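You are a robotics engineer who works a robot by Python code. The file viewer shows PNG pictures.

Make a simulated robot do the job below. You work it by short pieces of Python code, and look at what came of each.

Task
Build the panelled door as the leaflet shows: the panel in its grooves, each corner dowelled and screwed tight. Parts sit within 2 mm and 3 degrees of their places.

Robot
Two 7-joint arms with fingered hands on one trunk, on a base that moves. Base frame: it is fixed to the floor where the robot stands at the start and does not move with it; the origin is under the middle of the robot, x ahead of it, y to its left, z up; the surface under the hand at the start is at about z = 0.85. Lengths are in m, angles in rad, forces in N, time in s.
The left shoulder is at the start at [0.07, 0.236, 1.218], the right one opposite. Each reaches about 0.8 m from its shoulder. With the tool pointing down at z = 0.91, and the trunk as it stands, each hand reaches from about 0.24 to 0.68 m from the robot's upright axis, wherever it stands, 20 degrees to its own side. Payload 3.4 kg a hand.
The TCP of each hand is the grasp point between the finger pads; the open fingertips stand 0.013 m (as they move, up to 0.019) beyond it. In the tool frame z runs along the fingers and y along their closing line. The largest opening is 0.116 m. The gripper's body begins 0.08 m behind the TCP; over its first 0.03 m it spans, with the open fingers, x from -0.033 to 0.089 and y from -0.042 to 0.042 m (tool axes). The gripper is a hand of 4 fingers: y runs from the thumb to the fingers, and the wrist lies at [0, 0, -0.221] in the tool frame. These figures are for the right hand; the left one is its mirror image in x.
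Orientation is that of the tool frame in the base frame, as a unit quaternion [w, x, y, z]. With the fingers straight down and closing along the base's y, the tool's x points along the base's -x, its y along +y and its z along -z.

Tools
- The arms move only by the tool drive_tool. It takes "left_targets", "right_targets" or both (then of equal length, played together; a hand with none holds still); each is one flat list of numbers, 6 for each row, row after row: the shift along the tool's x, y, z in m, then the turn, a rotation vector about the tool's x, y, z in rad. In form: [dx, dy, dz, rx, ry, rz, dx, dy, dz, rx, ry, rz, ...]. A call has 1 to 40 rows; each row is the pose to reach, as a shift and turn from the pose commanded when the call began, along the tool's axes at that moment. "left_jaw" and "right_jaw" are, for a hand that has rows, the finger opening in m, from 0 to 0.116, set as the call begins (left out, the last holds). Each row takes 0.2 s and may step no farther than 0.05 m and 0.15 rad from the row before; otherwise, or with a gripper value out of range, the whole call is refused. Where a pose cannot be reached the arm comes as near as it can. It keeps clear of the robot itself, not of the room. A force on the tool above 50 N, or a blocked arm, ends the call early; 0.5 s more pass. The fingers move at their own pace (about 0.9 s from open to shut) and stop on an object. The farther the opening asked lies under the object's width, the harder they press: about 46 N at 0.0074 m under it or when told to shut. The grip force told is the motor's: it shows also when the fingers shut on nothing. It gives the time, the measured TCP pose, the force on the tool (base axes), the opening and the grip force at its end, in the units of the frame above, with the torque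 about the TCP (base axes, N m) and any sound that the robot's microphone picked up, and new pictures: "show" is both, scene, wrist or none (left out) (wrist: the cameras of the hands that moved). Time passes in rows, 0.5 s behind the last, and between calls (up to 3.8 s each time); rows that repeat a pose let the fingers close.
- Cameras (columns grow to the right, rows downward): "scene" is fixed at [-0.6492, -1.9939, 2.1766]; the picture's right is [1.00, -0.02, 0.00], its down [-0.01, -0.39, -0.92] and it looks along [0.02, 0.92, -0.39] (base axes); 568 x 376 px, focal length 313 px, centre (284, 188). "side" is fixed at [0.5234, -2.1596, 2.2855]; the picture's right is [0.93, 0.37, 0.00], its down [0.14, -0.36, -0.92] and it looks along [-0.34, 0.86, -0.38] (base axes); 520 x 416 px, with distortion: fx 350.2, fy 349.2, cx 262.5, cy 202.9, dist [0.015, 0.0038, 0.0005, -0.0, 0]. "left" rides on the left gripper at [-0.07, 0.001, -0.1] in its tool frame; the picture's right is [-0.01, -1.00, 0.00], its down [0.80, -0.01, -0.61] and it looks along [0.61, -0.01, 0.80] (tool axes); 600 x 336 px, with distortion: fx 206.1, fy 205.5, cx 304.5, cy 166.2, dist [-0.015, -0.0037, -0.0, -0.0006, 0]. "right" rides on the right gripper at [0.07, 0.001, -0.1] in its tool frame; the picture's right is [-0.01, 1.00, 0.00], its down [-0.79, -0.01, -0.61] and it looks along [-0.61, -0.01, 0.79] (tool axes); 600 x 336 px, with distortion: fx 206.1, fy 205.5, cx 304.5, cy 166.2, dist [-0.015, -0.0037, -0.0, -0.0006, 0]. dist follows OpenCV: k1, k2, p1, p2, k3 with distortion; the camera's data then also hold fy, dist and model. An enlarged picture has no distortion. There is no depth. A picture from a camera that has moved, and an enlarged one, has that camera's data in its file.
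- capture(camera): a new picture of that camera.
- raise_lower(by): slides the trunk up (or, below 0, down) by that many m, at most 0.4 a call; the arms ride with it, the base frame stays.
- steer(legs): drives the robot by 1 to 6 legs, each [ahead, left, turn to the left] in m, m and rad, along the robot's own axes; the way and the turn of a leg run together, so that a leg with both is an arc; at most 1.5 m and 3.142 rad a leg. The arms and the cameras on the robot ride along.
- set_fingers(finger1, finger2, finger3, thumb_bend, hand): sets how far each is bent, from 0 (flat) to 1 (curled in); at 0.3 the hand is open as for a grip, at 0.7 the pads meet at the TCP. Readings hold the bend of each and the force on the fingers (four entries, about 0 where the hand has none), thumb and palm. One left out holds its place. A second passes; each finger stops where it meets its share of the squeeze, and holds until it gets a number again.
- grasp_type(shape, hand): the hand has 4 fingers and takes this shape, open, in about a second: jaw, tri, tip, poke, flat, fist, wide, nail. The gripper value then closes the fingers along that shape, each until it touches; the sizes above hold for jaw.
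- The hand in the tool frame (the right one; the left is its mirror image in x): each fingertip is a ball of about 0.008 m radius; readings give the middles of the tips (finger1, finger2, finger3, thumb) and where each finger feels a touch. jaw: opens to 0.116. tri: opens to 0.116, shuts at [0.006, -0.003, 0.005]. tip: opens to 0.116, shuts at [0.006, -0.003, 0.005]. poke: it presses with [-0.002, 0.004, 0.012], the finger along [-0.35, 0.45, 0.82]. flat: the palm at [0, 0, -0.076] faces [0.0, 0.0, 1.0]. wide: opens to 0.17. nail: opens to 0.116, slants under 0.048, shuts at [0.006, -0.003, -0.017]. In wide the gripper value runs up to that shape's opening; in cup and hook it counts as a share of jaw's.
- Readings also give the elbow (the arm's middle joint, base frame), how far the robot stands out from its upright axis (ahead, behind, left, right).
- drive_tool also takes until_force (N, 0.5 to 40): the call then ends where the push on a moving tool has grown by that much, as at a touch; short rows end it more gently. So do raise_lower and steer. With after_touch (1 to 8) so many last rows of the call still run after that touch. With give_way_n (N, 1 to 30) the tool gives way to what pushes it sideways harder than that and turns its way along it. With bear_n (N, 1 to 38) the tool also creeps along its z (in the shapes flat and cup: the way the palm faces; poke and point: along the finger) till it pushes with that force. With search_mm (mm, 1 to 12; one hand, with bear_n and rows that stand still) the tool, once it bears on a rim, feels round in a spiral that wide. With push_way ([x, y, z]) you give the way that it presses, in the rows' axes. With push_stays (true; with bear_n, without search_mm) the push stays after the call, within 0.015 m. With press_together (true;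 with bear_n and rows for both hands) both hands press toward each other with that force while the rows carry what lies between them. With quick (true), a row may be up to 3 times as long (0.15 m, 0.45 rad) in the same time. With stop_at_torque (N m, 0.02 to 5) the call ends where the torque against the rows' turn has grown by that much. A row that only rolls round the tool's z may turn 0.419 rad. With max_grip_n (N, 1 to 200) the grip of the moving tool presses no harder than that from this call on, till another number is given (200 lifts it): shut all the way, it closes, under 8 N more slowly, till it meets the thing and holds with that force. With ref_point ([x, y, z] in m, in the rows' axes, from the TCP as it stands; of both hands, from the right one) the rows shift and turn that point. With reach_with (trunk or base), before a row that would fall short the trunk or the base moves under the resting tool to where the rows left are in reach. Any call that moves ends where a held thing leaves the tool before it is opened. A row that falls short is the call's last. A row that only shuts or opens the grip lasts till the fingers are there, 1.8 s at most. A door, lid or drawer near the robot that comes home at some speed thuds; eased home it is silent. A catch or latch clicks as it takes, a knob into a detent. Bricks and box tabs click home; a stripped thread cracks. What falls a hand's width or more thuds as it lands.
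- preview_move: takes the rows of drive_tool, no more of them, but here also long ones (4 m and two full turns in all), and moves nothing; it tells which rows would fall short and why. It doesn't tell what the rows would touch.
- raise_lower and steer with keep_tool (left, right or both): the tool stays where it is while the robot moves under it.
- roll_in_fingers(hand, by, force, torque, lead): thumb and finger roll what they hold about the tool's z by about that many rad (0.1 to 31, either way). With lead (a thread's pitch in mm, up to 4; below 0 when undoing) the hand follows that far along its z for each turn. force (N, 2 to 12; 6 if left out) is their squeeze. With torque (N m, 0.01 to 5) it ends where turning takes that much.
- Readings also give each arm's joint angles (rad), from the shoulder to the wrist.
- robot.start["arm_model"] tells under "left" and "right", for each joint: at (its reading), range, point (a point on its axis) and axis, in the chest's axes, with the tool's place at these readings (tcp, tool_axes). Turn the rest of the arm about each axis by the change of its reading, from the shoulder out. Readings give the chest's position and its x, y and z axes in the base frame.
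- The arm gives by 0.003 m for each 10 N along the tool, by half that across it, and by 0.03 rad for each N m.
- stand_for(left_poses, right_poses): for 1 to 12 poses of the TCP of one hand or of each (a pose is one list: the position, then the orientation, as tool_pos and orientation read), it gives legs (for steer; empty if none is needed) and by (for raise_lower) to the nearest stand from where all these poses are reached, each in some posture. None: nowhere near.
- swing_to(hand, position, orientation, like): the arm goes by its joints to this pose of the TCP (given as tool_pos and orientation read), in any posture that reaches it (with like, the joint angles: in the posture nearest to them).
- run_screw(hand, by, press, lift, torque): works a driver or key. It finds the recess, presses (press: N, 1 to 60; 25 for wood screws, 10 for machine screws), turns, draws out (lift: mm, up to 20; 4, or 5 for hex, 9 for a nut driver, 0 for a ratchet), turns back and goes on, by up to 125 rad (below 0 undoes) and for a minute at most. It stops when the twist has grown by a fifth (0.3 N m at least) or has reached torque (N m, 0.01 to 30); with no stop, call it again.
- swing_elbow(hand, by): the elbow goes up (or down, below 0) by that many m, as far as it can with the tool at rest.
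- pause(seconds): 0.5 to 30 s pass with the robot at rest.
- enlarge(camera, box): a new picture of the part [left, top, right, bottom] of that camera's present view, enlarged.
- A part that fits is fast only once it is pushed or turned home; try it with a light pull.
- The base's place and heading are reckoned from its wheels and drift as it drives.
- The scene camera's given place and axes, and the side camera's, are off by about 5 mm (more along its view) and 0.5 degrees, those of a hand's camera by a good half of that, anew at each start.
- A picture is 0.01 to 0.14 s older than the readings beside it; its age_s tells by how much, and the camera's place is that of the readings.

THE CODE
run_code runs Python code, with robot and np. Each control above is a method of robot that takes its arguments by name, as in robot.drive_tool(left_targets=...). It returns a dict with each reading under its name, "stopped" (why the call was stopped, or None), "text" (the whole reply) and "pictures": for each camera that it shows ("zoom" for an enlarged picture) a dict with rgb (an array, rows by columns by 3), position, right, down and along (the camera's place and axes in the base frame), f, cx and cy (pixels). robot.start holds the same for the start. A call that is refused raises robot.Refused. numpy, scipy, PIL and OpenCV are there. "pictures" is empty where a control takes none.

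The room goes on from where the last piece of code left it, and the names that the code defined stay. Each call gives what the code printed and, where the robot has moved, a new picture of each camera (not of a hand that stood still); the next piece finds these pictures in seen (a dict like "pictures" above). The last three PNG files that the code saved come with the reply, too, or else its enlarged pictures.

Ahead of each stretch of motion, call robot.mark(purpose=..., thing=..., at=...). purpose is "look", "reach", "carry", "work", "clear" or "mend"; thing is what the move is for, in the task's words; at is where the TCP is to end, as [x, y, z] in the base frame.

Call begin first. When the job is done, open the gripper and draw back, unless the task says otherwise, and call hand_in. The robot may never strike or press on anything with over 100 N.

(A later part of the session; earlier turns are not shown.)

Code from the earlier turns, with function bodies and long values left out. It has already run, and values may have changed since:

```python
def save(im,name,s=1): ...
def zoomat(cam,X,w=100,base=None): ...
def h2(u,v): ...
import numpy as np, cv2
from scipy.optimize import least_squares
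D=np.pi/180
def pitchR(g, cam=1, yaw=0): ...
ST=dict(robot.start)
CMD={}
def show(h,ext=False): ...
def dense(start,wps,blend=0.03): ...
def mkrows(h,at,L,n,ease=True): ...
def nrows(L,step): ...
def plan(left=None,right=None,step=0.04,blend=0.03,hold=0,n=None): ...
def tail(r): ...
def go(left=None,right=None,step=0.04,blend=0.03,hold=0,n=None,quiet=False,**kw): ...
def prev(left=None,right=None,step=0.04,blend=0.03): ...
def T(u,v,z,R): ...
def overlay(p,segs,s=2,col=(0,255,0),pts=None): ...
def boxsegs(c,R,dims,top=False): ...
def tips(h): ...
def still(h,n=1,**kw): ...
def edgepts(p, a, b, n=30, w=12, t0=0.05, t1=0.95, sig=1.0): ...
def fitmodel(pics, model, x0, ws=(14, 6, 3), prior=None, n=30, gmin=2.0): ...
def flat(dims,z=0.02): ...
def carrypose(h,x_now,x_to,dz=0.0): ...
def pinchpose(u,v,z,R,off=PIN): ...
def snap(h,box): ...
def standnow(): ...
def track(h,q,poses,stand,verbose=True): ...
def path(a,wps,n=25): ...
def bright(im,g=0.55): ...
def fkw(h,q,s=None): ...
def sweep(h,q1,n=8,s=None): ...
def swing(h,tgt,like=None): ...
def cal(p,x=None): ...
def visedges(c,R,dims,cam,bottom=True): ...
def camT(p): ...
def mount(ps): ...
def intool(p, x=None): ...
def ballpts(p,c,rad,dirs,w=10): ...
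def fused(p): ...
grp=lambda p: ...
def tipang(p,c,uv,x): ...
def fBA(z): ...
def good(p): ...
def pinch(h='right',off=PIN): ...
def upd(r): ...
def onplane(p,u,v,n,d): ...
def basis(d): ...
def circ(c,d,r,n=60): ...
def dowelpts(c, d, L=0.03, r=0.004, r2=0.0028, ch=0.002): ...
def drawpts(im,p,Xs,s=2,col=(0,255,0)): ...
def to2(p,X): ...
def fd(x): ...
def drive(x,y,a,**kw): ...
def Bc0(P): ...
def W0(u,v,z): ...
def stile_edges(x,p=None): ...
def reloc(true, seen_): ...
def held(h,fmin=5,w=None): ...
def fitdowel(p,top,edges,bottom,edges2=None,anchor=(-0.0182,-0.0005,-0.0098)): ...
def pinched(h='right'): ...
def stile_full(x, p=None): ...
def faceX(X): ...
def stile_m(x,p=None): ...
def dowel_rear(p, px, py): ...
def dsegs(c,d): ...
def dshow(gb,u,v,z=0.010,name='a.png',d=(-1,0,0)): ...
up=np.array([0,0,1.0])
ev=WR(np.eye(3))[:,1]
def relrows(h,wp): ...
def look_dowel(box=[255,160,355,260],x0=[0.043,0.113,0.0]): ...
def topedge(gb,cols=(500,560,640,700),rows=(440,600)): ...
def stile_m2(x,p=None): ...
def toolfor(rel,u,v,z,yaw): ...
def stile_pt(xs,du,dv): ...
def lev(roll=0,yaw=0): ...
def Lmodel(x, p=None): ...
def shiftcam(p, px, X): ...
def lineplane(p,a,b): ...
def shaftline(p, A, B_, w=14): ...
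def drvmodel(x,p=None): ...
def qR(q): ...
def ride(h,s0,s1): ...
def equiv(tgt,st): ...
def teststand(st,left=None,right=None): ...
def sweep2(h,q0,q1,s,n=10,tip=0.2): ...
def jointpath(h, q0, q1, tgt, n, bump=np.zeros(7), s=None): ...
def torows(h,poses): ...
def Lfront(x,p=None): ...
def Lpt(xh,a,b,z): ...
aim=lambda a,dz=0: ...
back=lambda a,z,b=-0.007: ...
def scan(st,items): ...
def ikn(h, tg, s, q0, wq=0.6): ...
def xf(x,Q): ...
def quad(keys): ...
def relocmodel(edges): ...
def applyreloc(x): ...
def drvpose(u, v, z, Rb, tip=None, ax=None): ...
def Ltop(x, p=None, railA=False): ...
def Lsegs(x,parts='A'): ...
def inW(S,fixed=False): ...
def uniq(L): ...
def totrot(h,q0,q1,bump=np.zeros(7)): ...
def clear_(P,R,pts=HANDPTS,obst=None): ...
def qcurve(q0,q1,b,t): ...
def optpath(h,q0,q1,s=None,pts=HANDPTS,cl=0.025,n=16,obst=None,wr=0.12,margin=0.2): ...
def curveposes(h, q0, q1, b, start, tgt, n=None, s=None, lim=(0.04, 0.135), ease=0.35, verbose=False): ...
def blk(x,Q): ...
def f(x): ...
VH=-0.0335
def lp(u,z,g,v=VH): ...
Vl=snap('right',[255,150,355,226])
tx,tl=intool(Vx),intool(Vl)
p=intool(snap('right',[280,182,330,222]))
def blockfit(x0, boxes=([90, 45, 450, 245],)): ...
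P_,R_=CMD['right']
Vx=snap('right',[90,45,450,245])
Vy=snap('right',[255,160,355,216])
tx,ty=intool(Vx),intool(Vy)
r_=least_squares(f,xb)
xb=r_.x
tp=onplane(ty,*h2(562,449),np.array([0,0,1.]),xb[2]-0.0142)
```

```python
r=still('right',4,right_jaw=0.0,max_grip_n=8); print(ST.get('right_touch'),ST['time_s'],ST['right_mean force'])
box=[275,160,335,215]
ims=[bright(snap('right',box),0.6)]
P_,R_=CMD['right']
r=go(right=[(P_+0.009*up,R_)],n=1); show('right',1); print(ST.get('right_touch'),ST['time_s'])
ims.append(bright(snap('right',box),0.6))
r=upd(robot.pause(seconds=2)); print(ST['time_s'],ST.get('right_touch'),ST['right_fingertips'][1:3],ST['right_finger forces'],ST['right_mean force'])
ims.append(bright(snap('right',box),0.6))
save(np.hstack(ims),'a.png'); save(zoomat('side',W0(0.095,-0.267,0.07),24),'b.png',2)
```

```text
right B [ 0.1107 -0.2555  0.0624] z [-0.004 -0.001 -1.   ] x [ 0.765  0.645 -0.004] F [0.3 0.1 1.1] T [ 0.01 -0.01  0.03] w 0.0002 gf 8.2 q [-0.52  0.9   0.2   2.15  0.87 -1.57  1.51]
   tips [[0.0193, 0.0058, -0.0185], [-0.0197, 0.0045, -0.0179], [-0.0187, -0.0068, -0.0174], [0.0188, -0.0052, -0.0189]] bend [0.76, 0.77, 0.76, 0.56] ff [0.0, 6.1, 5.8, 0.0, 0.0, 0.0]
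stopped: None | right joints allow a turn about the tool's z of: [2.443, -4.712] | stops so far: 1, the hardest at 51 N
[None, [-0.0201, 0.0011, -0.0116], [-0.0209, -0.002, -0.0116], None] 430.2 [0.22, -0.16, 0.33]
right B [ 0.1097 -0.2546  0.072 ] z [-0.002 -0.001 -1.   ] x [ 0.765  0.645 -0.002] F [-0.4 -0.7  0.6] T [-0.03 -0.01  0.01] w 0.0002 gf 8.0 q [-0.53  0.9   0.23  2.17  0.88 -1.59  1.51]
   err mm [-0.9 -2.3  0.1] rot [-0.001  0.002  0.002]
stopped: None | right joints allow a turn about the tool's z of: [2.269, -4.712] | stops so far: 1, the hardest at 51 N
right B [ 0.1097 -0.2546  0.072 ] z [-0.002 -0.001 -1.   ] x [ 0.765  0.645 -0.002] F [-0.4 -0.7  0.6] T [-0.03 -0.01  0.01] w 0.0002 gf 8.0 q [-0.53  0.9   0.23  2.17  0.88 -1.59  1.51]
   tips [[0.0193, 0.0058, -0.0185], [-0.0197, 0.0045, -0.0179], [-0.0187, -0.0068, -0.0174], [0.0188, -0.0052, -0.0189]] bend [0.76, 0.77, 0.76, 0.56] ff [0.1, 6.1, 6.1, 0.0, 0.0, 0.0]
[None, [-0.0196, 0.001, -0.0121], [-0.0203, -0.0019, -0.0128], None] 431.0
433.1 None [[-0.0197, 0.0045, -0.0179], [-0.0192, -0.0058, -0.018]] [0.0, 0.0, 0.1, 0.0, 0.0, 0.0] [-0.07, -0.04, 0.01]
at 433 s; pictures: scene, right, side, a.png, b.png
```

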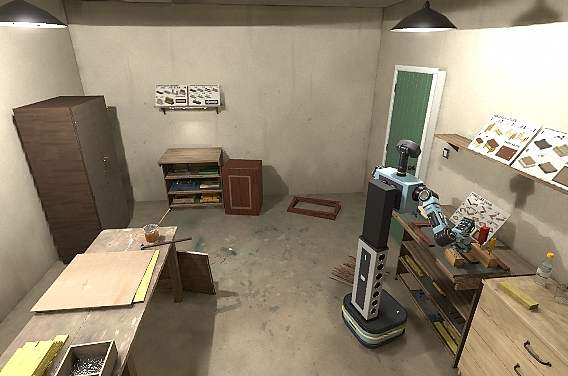

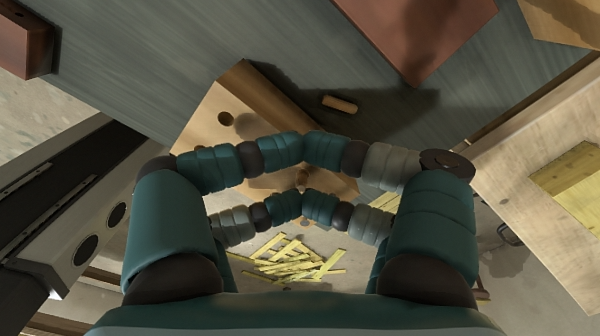

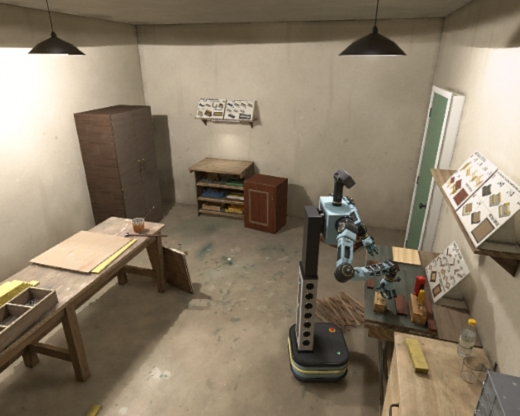

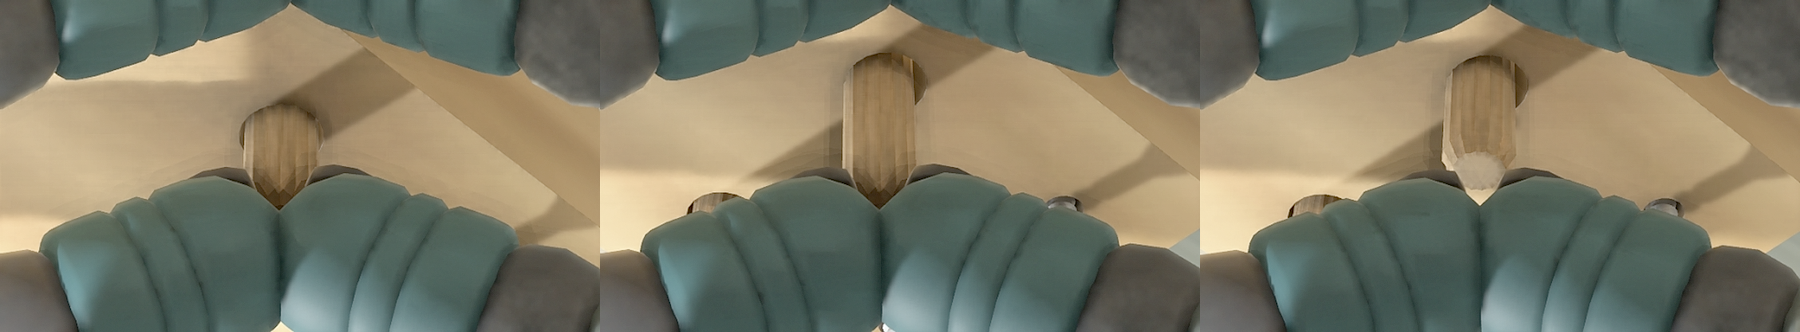

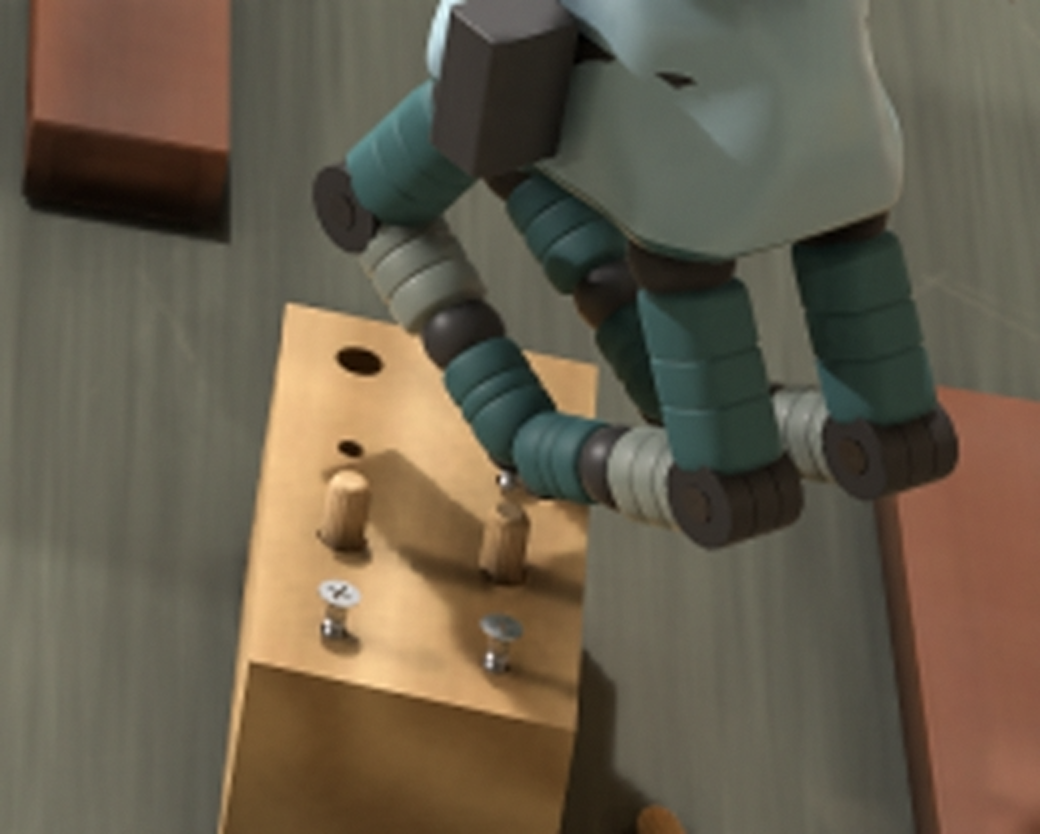

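```python
xb=blockfit(xb+[0,0.001,0.009,0,0,0]); print(xb.round(4))
P_,R_=CMD['right']
dl=np.array([xb[0]+0.0187,xb[1]-0.0001,xb[2]+0.0072]); print(dl)
assert np.abs(dl[:2]).max()<0.003 and 0.014<dl[2]<0.02
r=go(right=[(P_+0.001*up,R_),(P_+R_@dl,R_)],n=4,right_jaw=0.014,max_grip_n=12); print(ST['right_finger forces'],ST.get('right_touch'),ST['right_fingertips'])
xb=blockfit(np.r_[-0.0187,0,-0.0075,xb[3:]]); print(xb.round(4))
Vy=snap('right',[255,170,355,226]); save(overlay(intool(Vy),[(np.array([-0.0187,0.0001,xb[2]-0.0142]),np.array([-0.0187,0.0001,xb[2]]))],2,pts=[xb[:3]]),'b.png')
```

```text
fit [-0.0191  0.      0.0089  0.7578] n 150 inl 149 med 0.16
[-0.0191  0.      0.0089  0.7578  0.0003 -0.0025]
[-0.0004 -0.0001  0.0161]
right B [ 0.1116 -0.2545  0.0562] z [-0.002 -0.001 -1.   ] x [ 0.765  0.645 -0.002] F [-0.7  0.1  0. ] T [ 0.    0.   -0.03] w 0.0142 gf 0.0 q [-0.52  0.89  0.18  2.14  0.85 -1.56  1.5 ]
   err mm [ 1.3 -2.   0.4] rot [-0.001  0.002  0.002]
stopped: None | right joints allow a turn about the tool's z of: [2.443, -4.712] | stops so far: 1, the hardest at 51 N
[0.1, 0.0, 0.1, 0.1, 0.0, 0.0] None [[0.0192, 0.015, -0.0174], [-0.0186, 0.015, -0.0161], [-0.0189, -0.0145, -0.018], [0.0196, -0.0151, -0.017]]
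fit [-0.0192 -0.0005 -0.0057  0.7566] n 138 inl 128 med 0.23
[-0.0192 -0.0005 -0.0057  0.7566  0.0003 -0.0025]
at 434 s; pictures: scene, right, side, c.png, b.png
```

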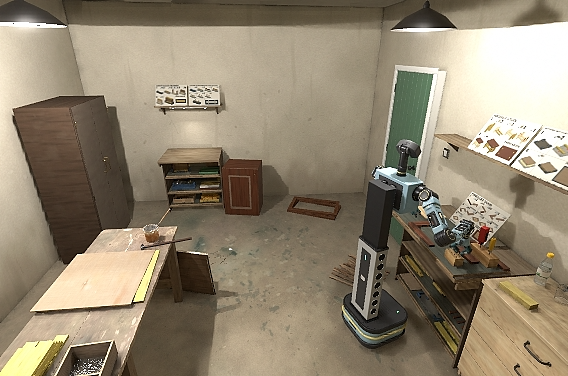

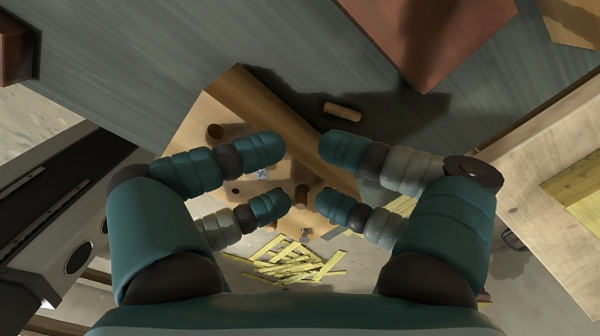

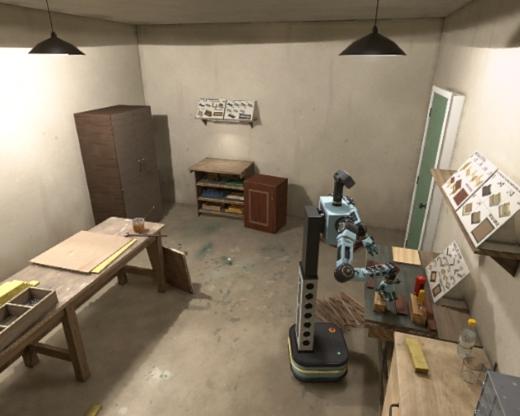

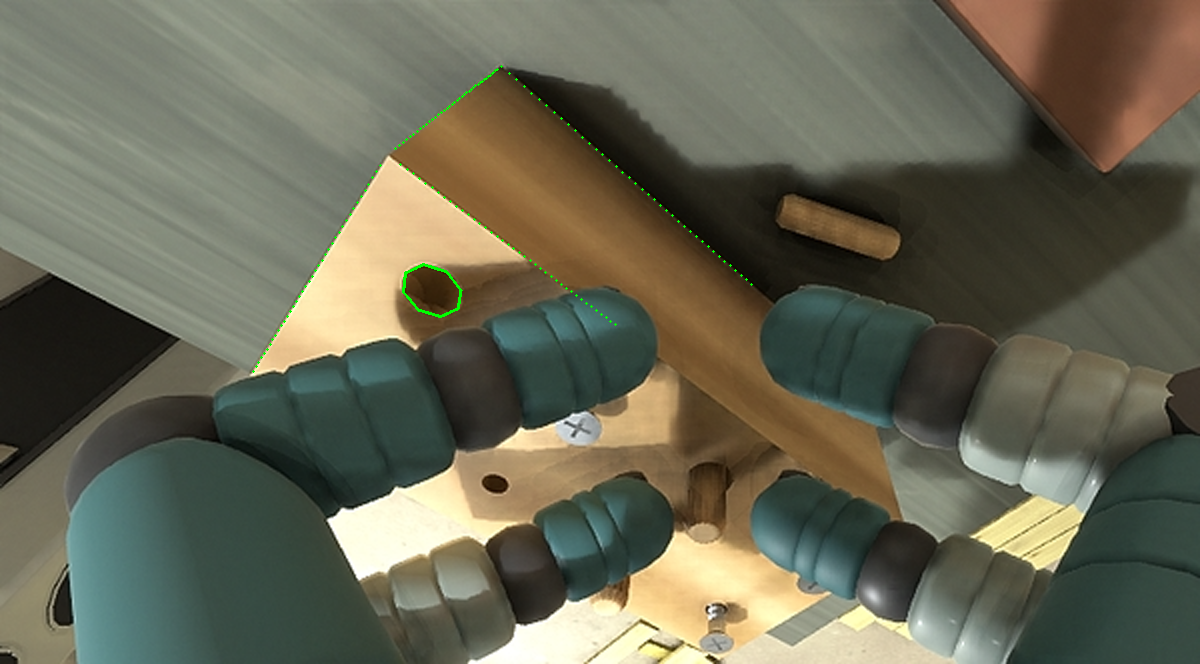

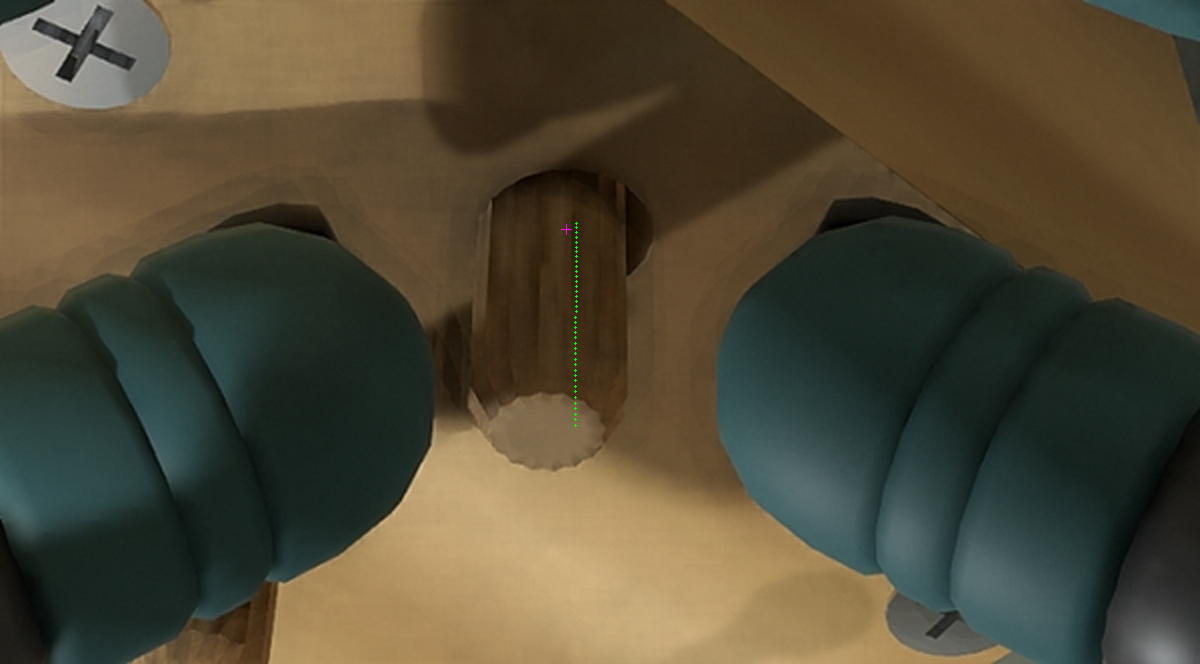

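```python
P_,R_=CMD['right']
r=go(right=[(P_+R_@[-0.0002,-0.0005,0.0024],R_)],n=1); print(ST['right_finger forces'])
xb=blockfit(np.r_[-0.019,0,-0.008,xb[3:]]); print(xb.round(4))
box=[275,165,335,222]
ims=[bright(snap('right',box),0.6)]
assert xb[2]<-0.0068 and abs(xb[0]+0.0189)<0.0012 and abs(xb[1])<0.0013
r=still('right',3,right_jaw=0.0,max_grip_n=6); print(ST.get('right_touch'),ST['time_s'],ST['right_mean force'])
ims.append(bright(snap('right',box),0.6))
P_,R_=CMD['right']
r=go(right=[(P_+0.009*up,R_)],n=1); show('right',1); print(ST.get('right_touch'),ST['time_s'])
ims.append(bright(snap('right',box),0.6))
r=upd(robot.pause(seconds=1.5)); print(ST['time_s'],ST.get('right_touch'),ST['right_fingertips'][1:3],ST['right_finger forces'],ST['right_mean force'])
ims.append(bright(snap('right',box),0.6))
save(np.vstack([np.hstack(ims[:2]),np.hstack(ims[2:])]),'a.png')
```

```text
right B [ 0.1101 -0.2539  0.0544] z [-0.002 -0.001 -1.   ] x [ 0.765  0.645 -0.002] F [ 0.3 -0.  -0.2] T [-0.   -0.02  0.  ] w 0.0142 gf 0.0 q [-0.52  0.89  0.18  2.14  0.85 -1.55  1.5 ]
   err mm [ 0.3 -1.7  1. ] rot [-0.001  0.002  0.002]
stopped: None | right joints allow a turn about the tool's z of: [2.443, -4.887] | stops so far: 1, the hardest at 51 N
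[0.0, 0.1, 0.0, 0.0, 0.1, 0.0]
fit [-0.0184  0.0002 -0.0077  0.757 ] n 140 inl 130 med 0.22
[-0.0184  0.0002 -0.0077  0.757   0.0003 -0.0025]
right B [ 0.1105 -0.2537  0.0543] z [-0.004 -0.001 -1.   ] x [ 0.765  0.645 -0.004] F [2.6 0.5 1.6] T [-0.03  0.06  0.03] w 0.0006 gf 6.0 q [-0.52  0.89  0.18  2.14  0.85 -1.56  1.5 ]
   tips [[0.0191, 0.0064, -0.0193], [-0.0191, 0.0068, -0.019], [-0.0188, -0.0072, -0.0181], [0.0191, -0.0063, -0.0198]] bend [0.77, 0.76, 0.76, 0.53] ff [0.0, 4.7, 3.8, 0.0, 0.0, 0.0]
stopped: None | right joints allow a turn about the tool's z of: [2.443, -4.887] | stops so far: 1, the hardest at 51 N
[None, [-0.023, 0.0029, -0.0128], [-0.0229, -0.0028, -0.0139], None] 436.0 [0.44, 0.24, 0.39]
right B [ 0.1095 -0.2535  0.0633] z [-0.002 -0.001 -1.   ] x [ 0.765  0.645 -0.002] F [-0.6 -0.5  0. ] T [0.01 0.02 0.  ] w 0.0003 gf 5.5 q [-0.53  0.89  0.2   2.15  0.86 -1.57  1.51]
   err mm [-0.3 -1.3  0.9] rot [-0.001  0.002  0.002]
stopped: None | right joints allow a turn about the tool's z of: [2.443, -4.712] | stops so far: 1, the hardest at 51 N
right B [ 0.1095 -0.2535  0.0633] z [-0.002 -0.001 -1.   ] x [ 0.765  0.645 -0.002] F [-0.6 -0.5  0. ] T [0.01 0.02 0.  ] w 0.0003 gf 5.5 q [-0.53  0.89  0.2   2.15  0.86 -1.57  1.51]
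   tips [[0.0191, 0.0064, -0.0193], [-0.0197, 0.0059, -0.0194], [-0.0193, -0.006, -0.0193], [0.0185, -0.0058, -0.019]] bend [0.77, 0.77, 0.77, 0.54] ff [0.0, 0.1, 0.0, 0.0, 0.0, 0.0]
None 436.8
438.3 None [[-0.0197, 0.0059, -0.0194], [-0.0193, -0.006, -0.0193]] [0.0, 0.0, 0.0, 0.0, 0.0, 0.0] [-0.1, 0.05, 0.24]
at 438 s; pictures: scene, right, side, c.png, a.png
```

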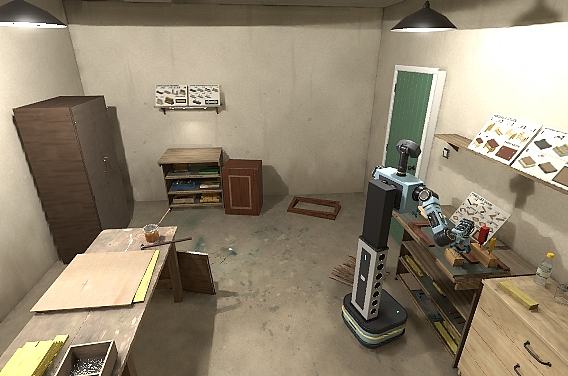

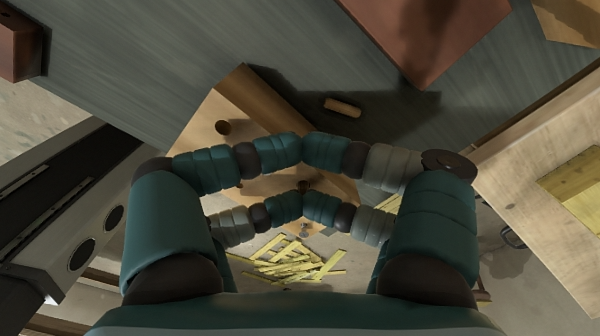

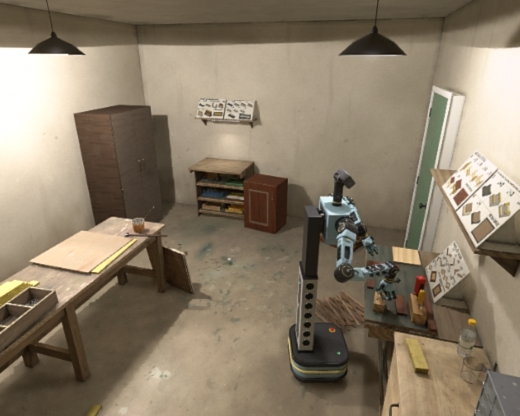

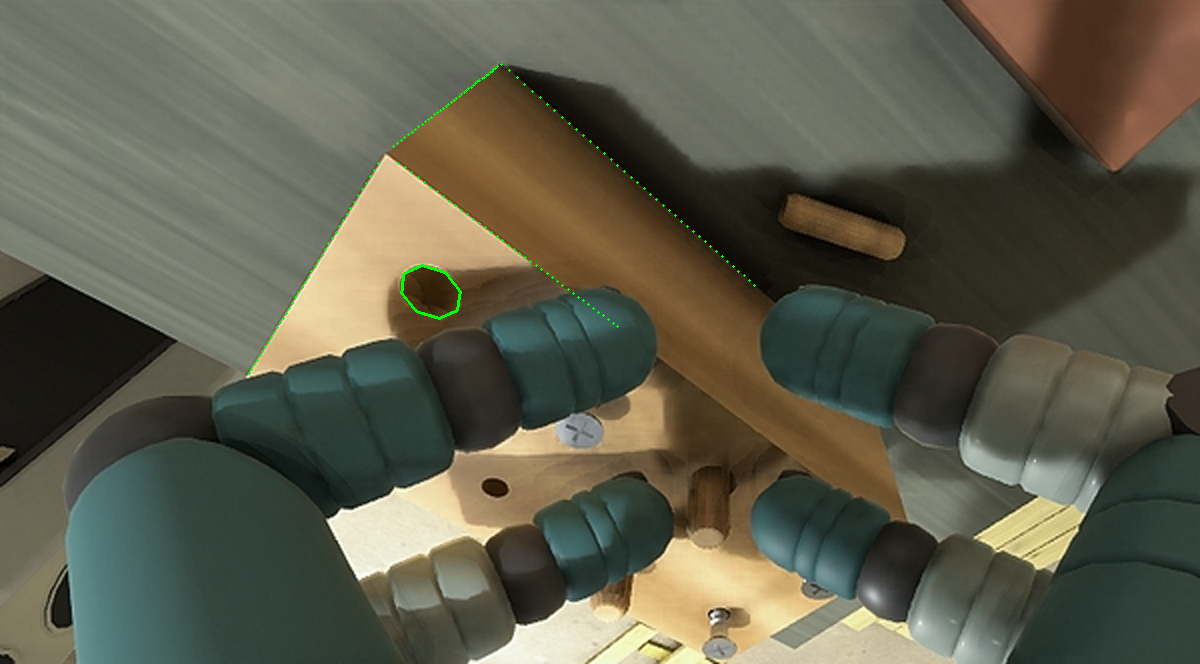

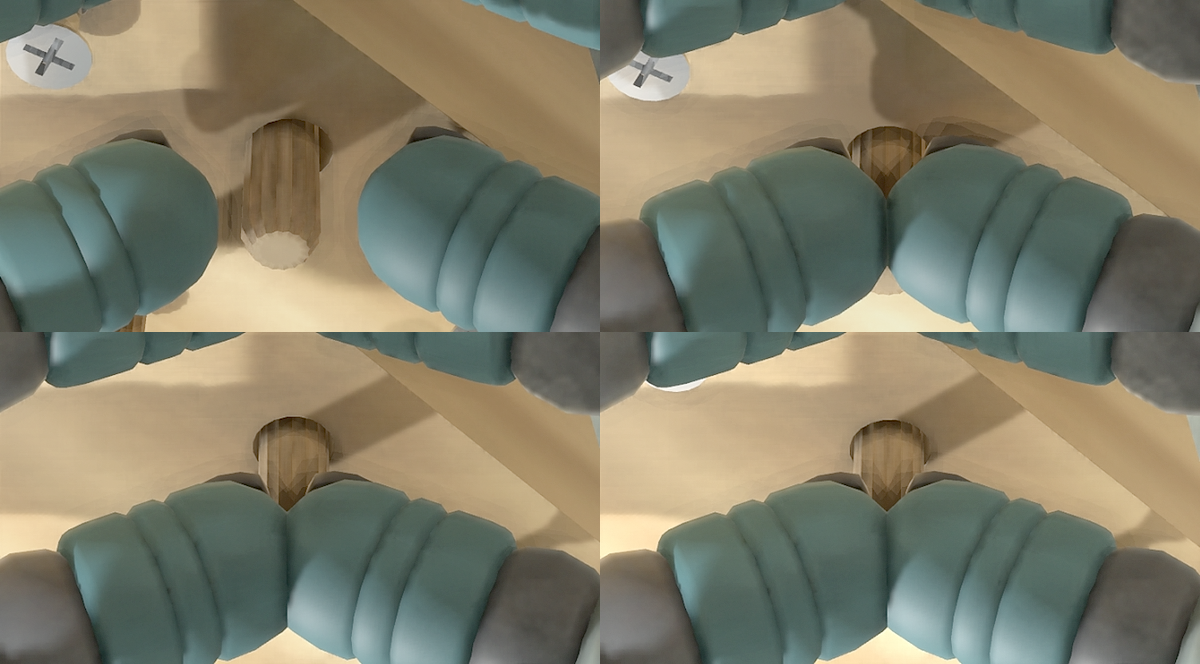

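```python
r=still('right',1,right_jaw=0.014,max_grip_n=12)
xb=blockfit(np.r_[-0.019,0,0.001,xb[3:]]); print(xb.round(4))
Vy=snap('right',[255,160,355,216]); save(overlay(intool(Vy),[(np.array([-0.0187,0.0001,xb[2]-0.0142]),np.array([-0.0187,0.0001,xb[2]]))],2,pts=[xb[:3]]),'b.png')
```

```text
right B [ 0.11   -0.2536  0.0632] z [-0.002 -0.001 -1.   ] x [ 0.765  0.645 -0.002] F [ 0.6 -0.2  0.1] T [ 0.01 -0.01  0.  ] w 0.0135 gf 0.1 q [-0.53  0.89  0.2   2.15  0.86 -1.57  1.51]
   tips [[0.0198, 0.0145, -0.0185], [-0.0185, 0.0149, -0.0167], [-0.0186, -0.0146, -0.0164], [0.0187, -0.0141, -0.0171]] bend [0.71, 0.71, 0.71, 0.48] ff [0.0, 0.1, 0.0, 0.1, 0.0, 0.0]
stopped: None | right joints allow a turn about the tool's z of: [2.443, -4.712] | stops so far: 1, the hardest at 51 N
fit [-0.021   0.0003 -0.      0.7798] n 149 inl 144 med 0.21
[-0.021   0.0003 -0.      0.7798  0.0003 -0.0025]
at 439 s; pictures: scene, right, side, c.png, b.png
```

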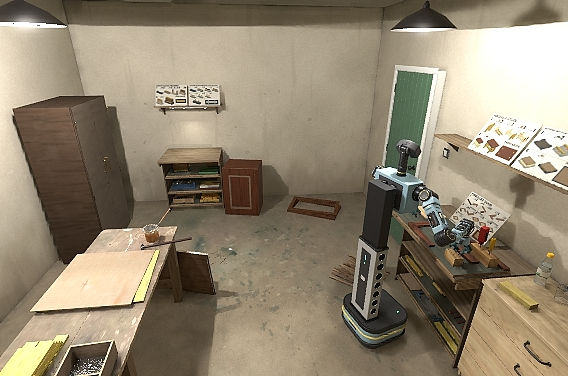

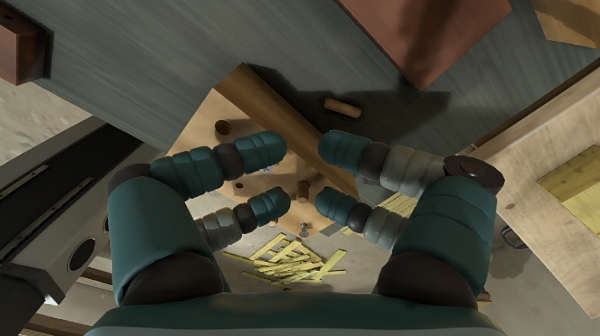

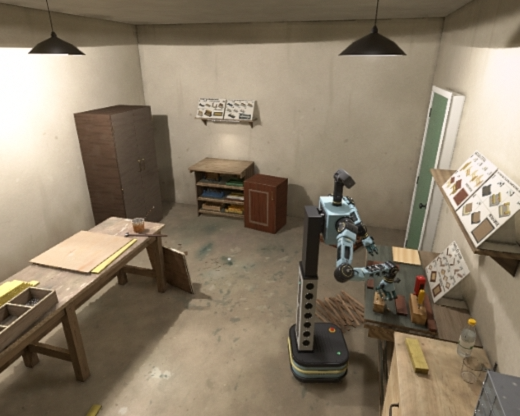

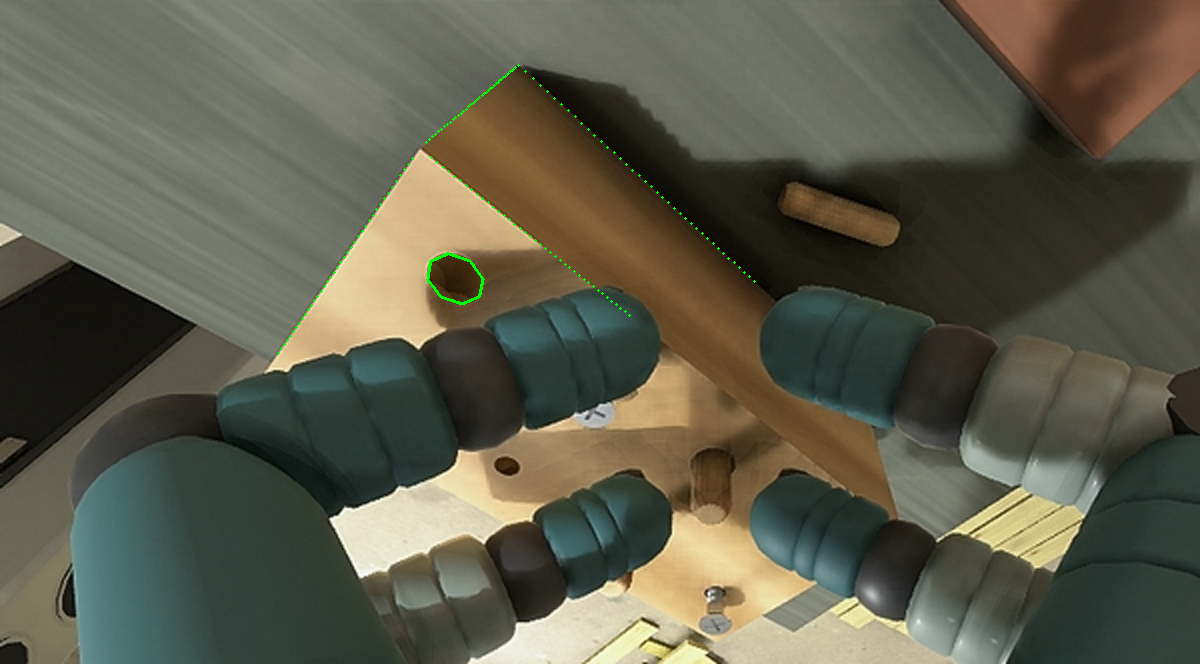

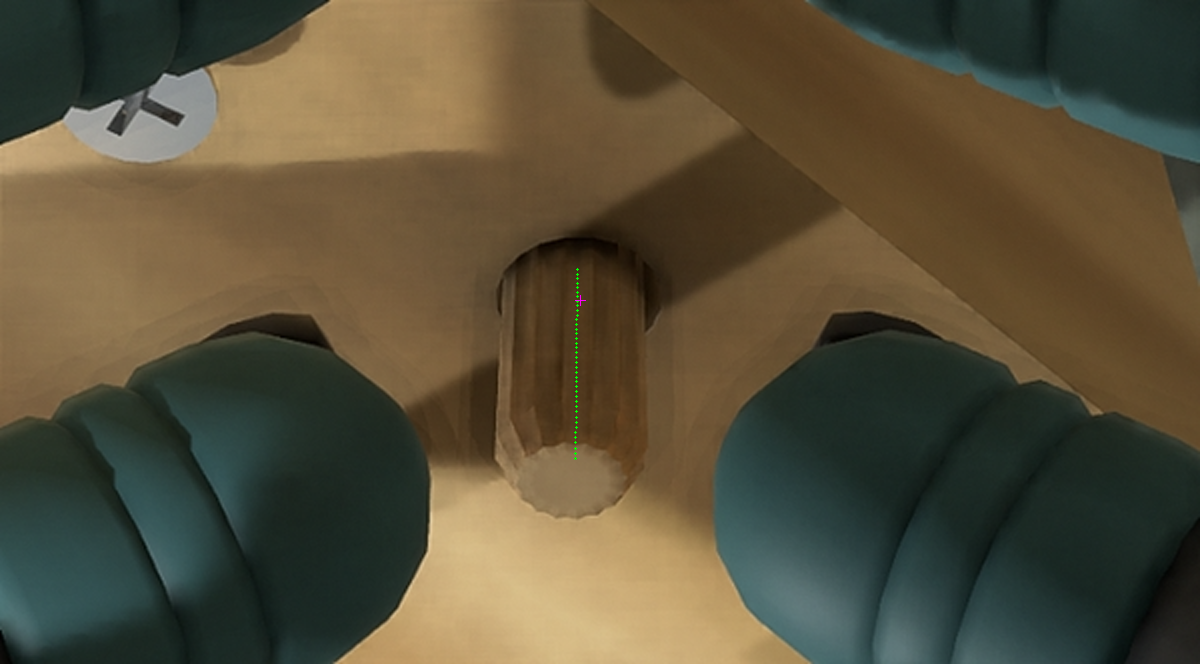

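```python
P_,R_=CMD['right']
r=go(right=[(P_+R_@[-0.0018,0.0,-0.0002],R_)],n=1)
xb=blockfit(xb+[0.0018,0,0,0,0,0]); print(xb.round(4))
box=[275,160,335,217]
ims=[bright(snap('right',box),0.6)]
assert abs(xb[0]+0.0189)<0.0013 and abs(xb[1])<0.0013
r=still('right',4,right_jaw=0.0,max_grip_n=4); print(ST.get('right_touch'),ST['time_s'],ST['right_mean force'])
ims.append(bright(snap('right',box),0.6))
P_,R_=CMD['right']
r=go(right=[(P_+0.009*up,R_)],n=1); show('right',1); print(ST.get('right_touch'),ST['time_s'])
ims.append(bright(snap('right',box),0.6))
for i in range(5):
    if min(ST['right_finger forces'][1:3])<0.5: break
    r=upd(robot.pause(seconds=0.5)); print(ST['time_s'],ST.get('right_touch'),ST['right_fingertips'][1:3],ST['right_finger forces'],ST['right_mean force'])
ims.append(bright(snap('right',box),0.6))
save(np.vstack([np.hstack(ims[:2]),np.hstack(ims[2:])]),'a.png')
```

```text
right B [ 0.109  -0.2545  0.0621] z [-0.002 -0.001 -1.   ] x [ 0.765  0.645 -0.002] F [0.7 0.1 0.2] T [ 0.04 -0.01  0.01] w 0.0136 gf 0.0 q [-0.54  0.89  0.21  2.16  0.86 -1.57  1.51]
   err mm [ 0.6 -1.2 -0.5] rot [-0.001  0.002  0.002]
stopped: None | right joints allow a turn about the tool's z of: [2.443, -4.712] | stops so far: 1, the hardest at 51 N
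fit [-0.0197  0.0001  0.0004  0.7803] n 147 inl 147 med 0.16
[-0.0197  0.0001  0.0004  0.7803  0.0003 -0.0025]
right B [ 0.109  -0.2544  0.0623] z [-0.004 -0.001 -1.   ] x [ 0.765  0.645 -0.004] F [0.2 0.6 0.5] T [ 0.01 -0.01  0.  ] w 0.0001 gf 4.1 q [-0.54  0.89  0.21  2.16  0.86 -1.57  1.51]
   tips [[0.0195, 0.0071, -0.0178], [-0.0192, 0.0058, -0.0176], [-0.019, -0.0056, -0.0166], [0.0197, -0.0064, -0.0179]] bend [0.76, 0.76, 0.76, 0.55] ff [0.2, 0.0, 0.0, 0.1, 0.0, 0.1]
stopped: None | right joints allow a turn about the tool's z of: [2.443, -4.712] | stops so far: 1, the hardest at 51 N
None 441.1 [-0.07, -0.13, 0.28]
right B [ 0.1088 -0.2548  0.0711] z [-0.002 -0.001 -1.   ] x [ 0.765  0.645 -0.002] F [-0.4 -0.5  0.5] T [0.02 0.01 0.01] w 0.0001 gf 3.7 q [-0.54  0.89  0.24  2.18  0.88 -1.6   1.51]
   err mm [ 0.4 -1.4 -0.5] rot [-0.001  0.002  0.002]
stopped: None | right joints allow a turn about the tool's z of: [2.443, -4.712] | stops so far: 1, the hardest at 51 N
right B [ 0.1088 -0.2548  0.0711] z [-0.002 -0.001 -1.   ] x [ 0.765  0.645 -0.002] F [-0.4 -0.5  0.5] T [0.02 0.01 0.01] w 0.0001 gf 3.7 q [-0.54  0.89  0.24  2.18  0.88 -1.6   1.51]
   tips [[0.0195, 0.0071, -0.0178], [-0.0192, 0.0058, -0.0176], [-0.019, -0.0056, -0.0166], [0.0197, -0.0064, -0.0179]] bend [0.76, 0.76, 0.76, 0.55] ff [0.0, 0.1, 0.0, 0.0, 0.0, 0.0]
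None 441.9
at 442 s; pictures: scene, right, side, c.png, a.png
```

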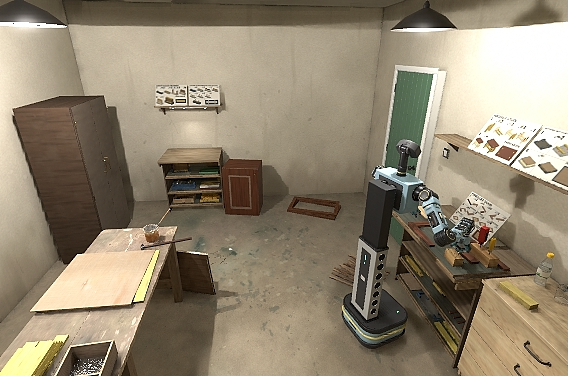

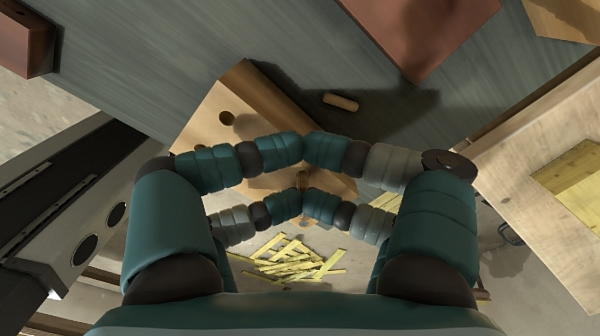

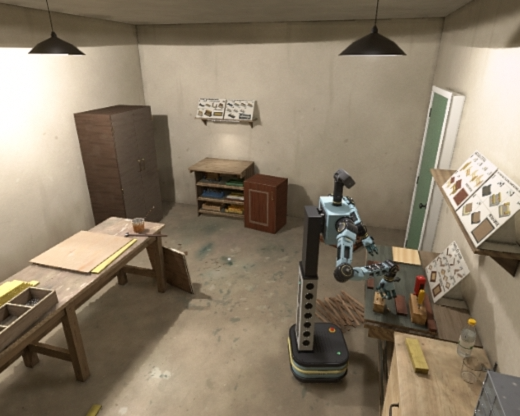

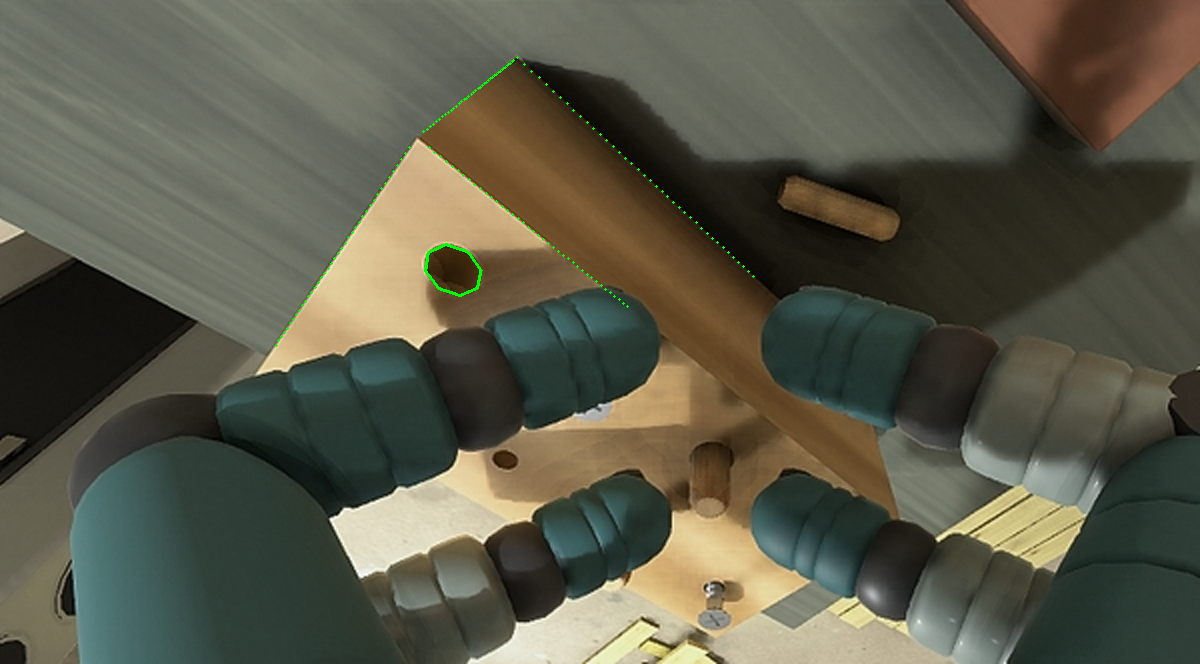

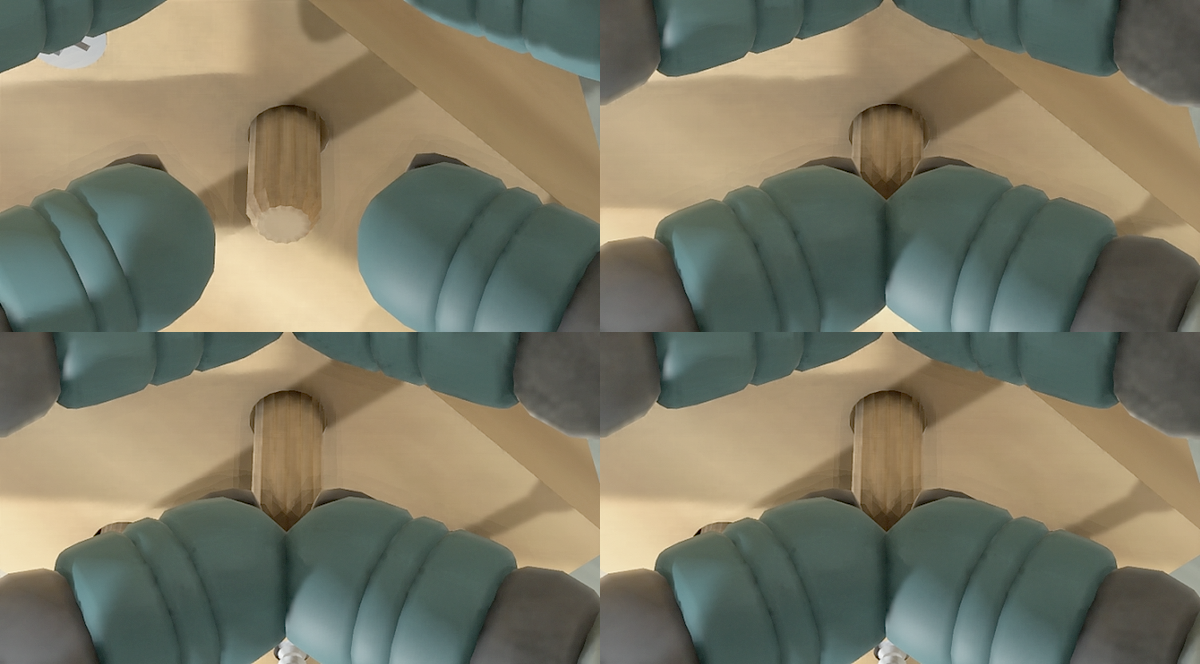

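```python
i1=bright(snap('right',box),0.6)
r=upd(robot.pause(seconds=2)); print(ST['time_s'],ST.get('right_touch'),ST['right_fingertips'][1:3],ST['right_finger forces'],ST['right_mean force'])
i2=bright(snap('right',box),0.6)
save(np.hstack([ims[2],i1,i2]),'a.png'); save(zoomat('side',W0(0.095,-0.267,0.07),24),'b.png',2)
```

```text
443.9 None [[-0.0192, 0.0058, -0.0176], [-0.019, -0.0056, -0.0166]] [0.1, 0.0, 0.0, 0.0, 0.0, 0.0] [0.13, 0.07, -0.05]
at 444 s; pictures: scene, side, a.png, b.png
```

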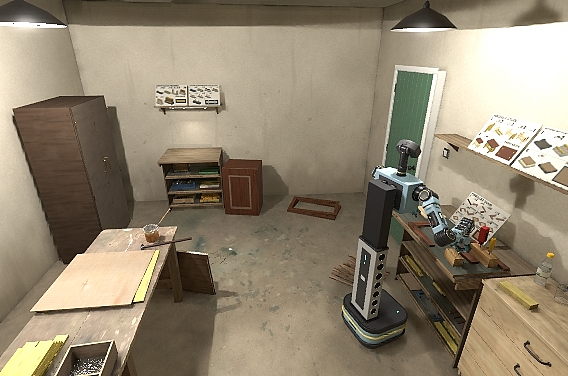

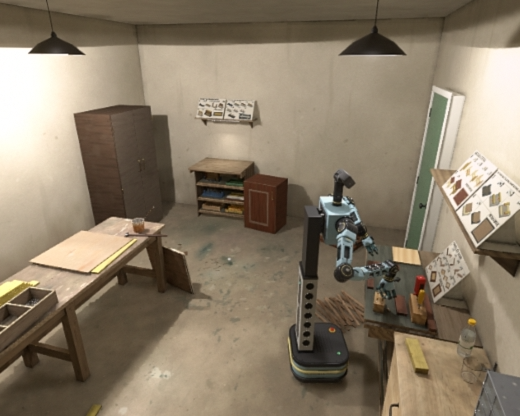

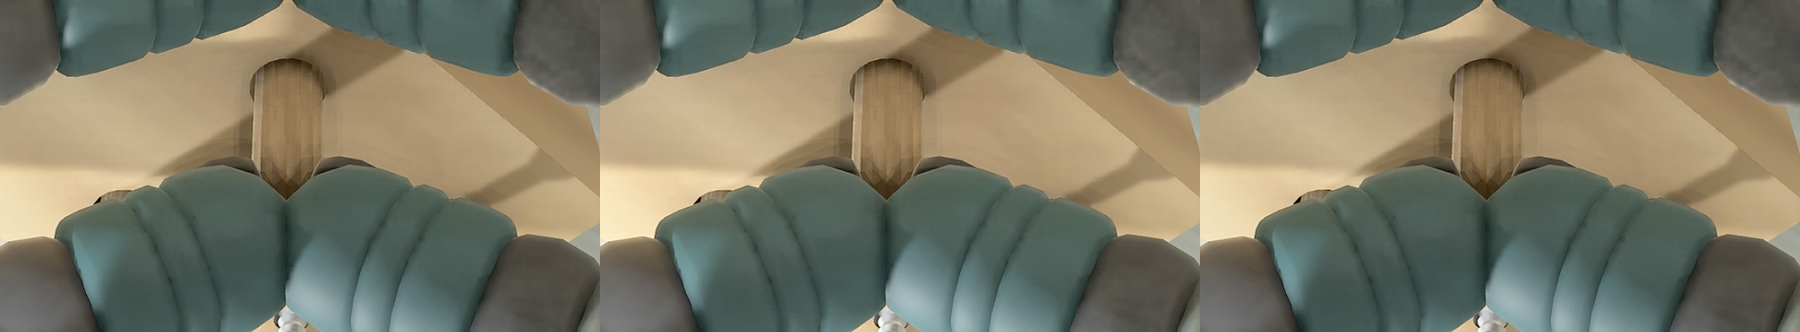

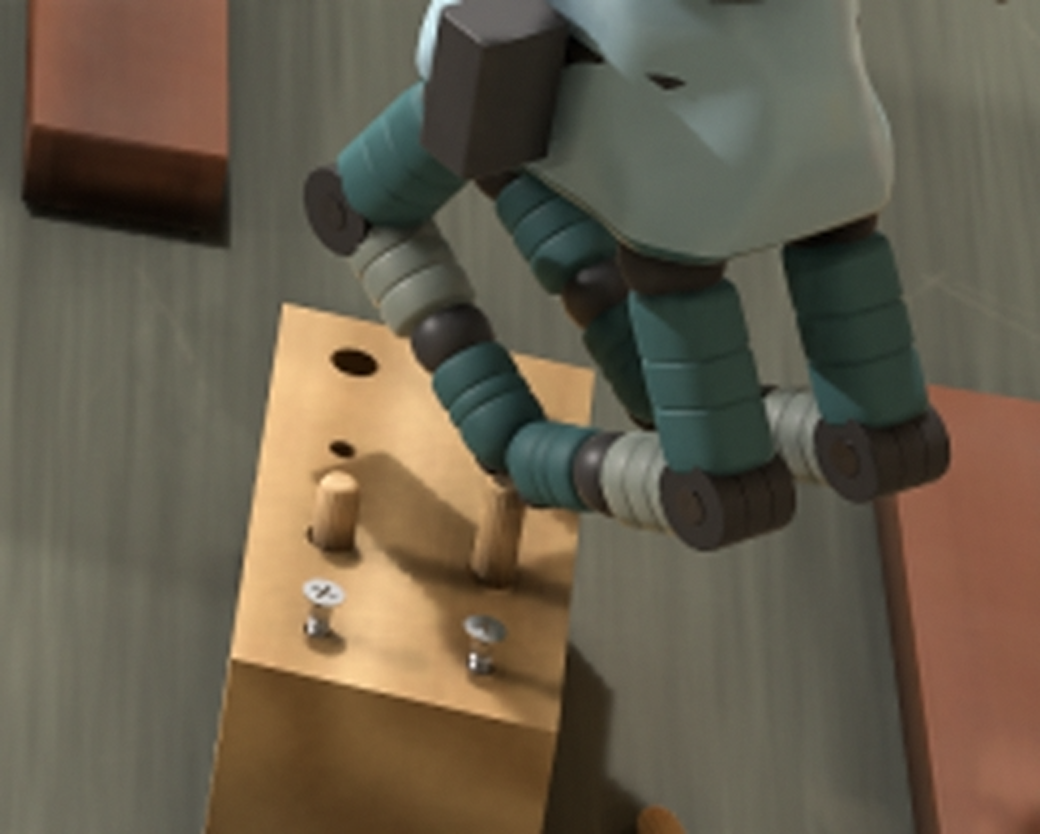

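```python
DT=np.array([-0.0195,0,0.0162])
def tp_(u,v,z,g,yaw=0): return pinchpose(u,v,z,pitchR(g*D,1,yaw*D),DT)
P_,R_=CMD['right']
wp=[(P_+0.026*up,R_),(P_+0.032*up+0.02*ev,R_),tp_(0.105,-0.15,0.085,14,24),tp_(0.094,-0.05,0.04,42,2),tp_(0.089,VH,0.016,48),tp_(0.089,VH,0.0035,48)]
r=prev(right=wp,step=0.03,blend=0.012); assert r['text'].startswith('every row is in reach')
robot.mark(purpose='carry',thing='dowel to the right corner',at=list(wp[-1][0]))
r=go(right=wp,step=0.027,blend=0.012); show('right',1); print(pinch('right',DT))
Va=snap('right',[235,120,375,240]); save(bright(Va,0.6),'a.png',2); save(zoomat('side',W0(0.08,-0.03,0.02),36),'b.png',2)
```

```text
every row is in reach | right fingertips at the last pose, as now bent (base frame): [[0.528, -0.028, 0.927], [0.503, -0.03, 0.898], [0.502, -0.018, 0.898], [0.526, -0.015, 0.927]]
right B [ 0.0898 -0.0333  0.0291] z [ 0.741  0.003 -0.671] x [0.671 0.006 0.741] F [-0.4 -0.6  0. ] T [0.02 0.05 0.03] w 0.0001 gf 3.7 q [-0.5   0.32 -0.62  2.12 -0.82 -1.13  2.75]
   err mm [-0.3  0.2  0.3] rot [-0.002  0.003  0.006]
stopped: None | right joints allow a turn about the tool's z of: [0.524, -6.283] | stops so far: 1, the hardest at 51 N
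right B [ 0.0898 -0.0333  0.0291] z [ 0.741  0.003 -0.671] x [0.671 0.006 0.741] F [-0.4 -0.6  0. ] T [0.02 0.05 0.03] w 0.0001 gf 3.7 q [-0.5   0.32 -0.62  2.12 -0.82 -1.13  2.75]
   tips [[0.0195, 0.0071, -0.0178], [-0.0193, 0.0061, -0.0178], [-0.0186, -0.0058, -0.0184], [0.0197, -0.0064, -0.0179]] bend [0.76, 0.76, 0.76, 0.55] ff [0.0, 0.0, 0.0, 0.1, 0.1, 0.0]
[ 0.0887 -0.0334  0.0038]
at 448 s; pictures: scene, right, side, a.png, b.png
```

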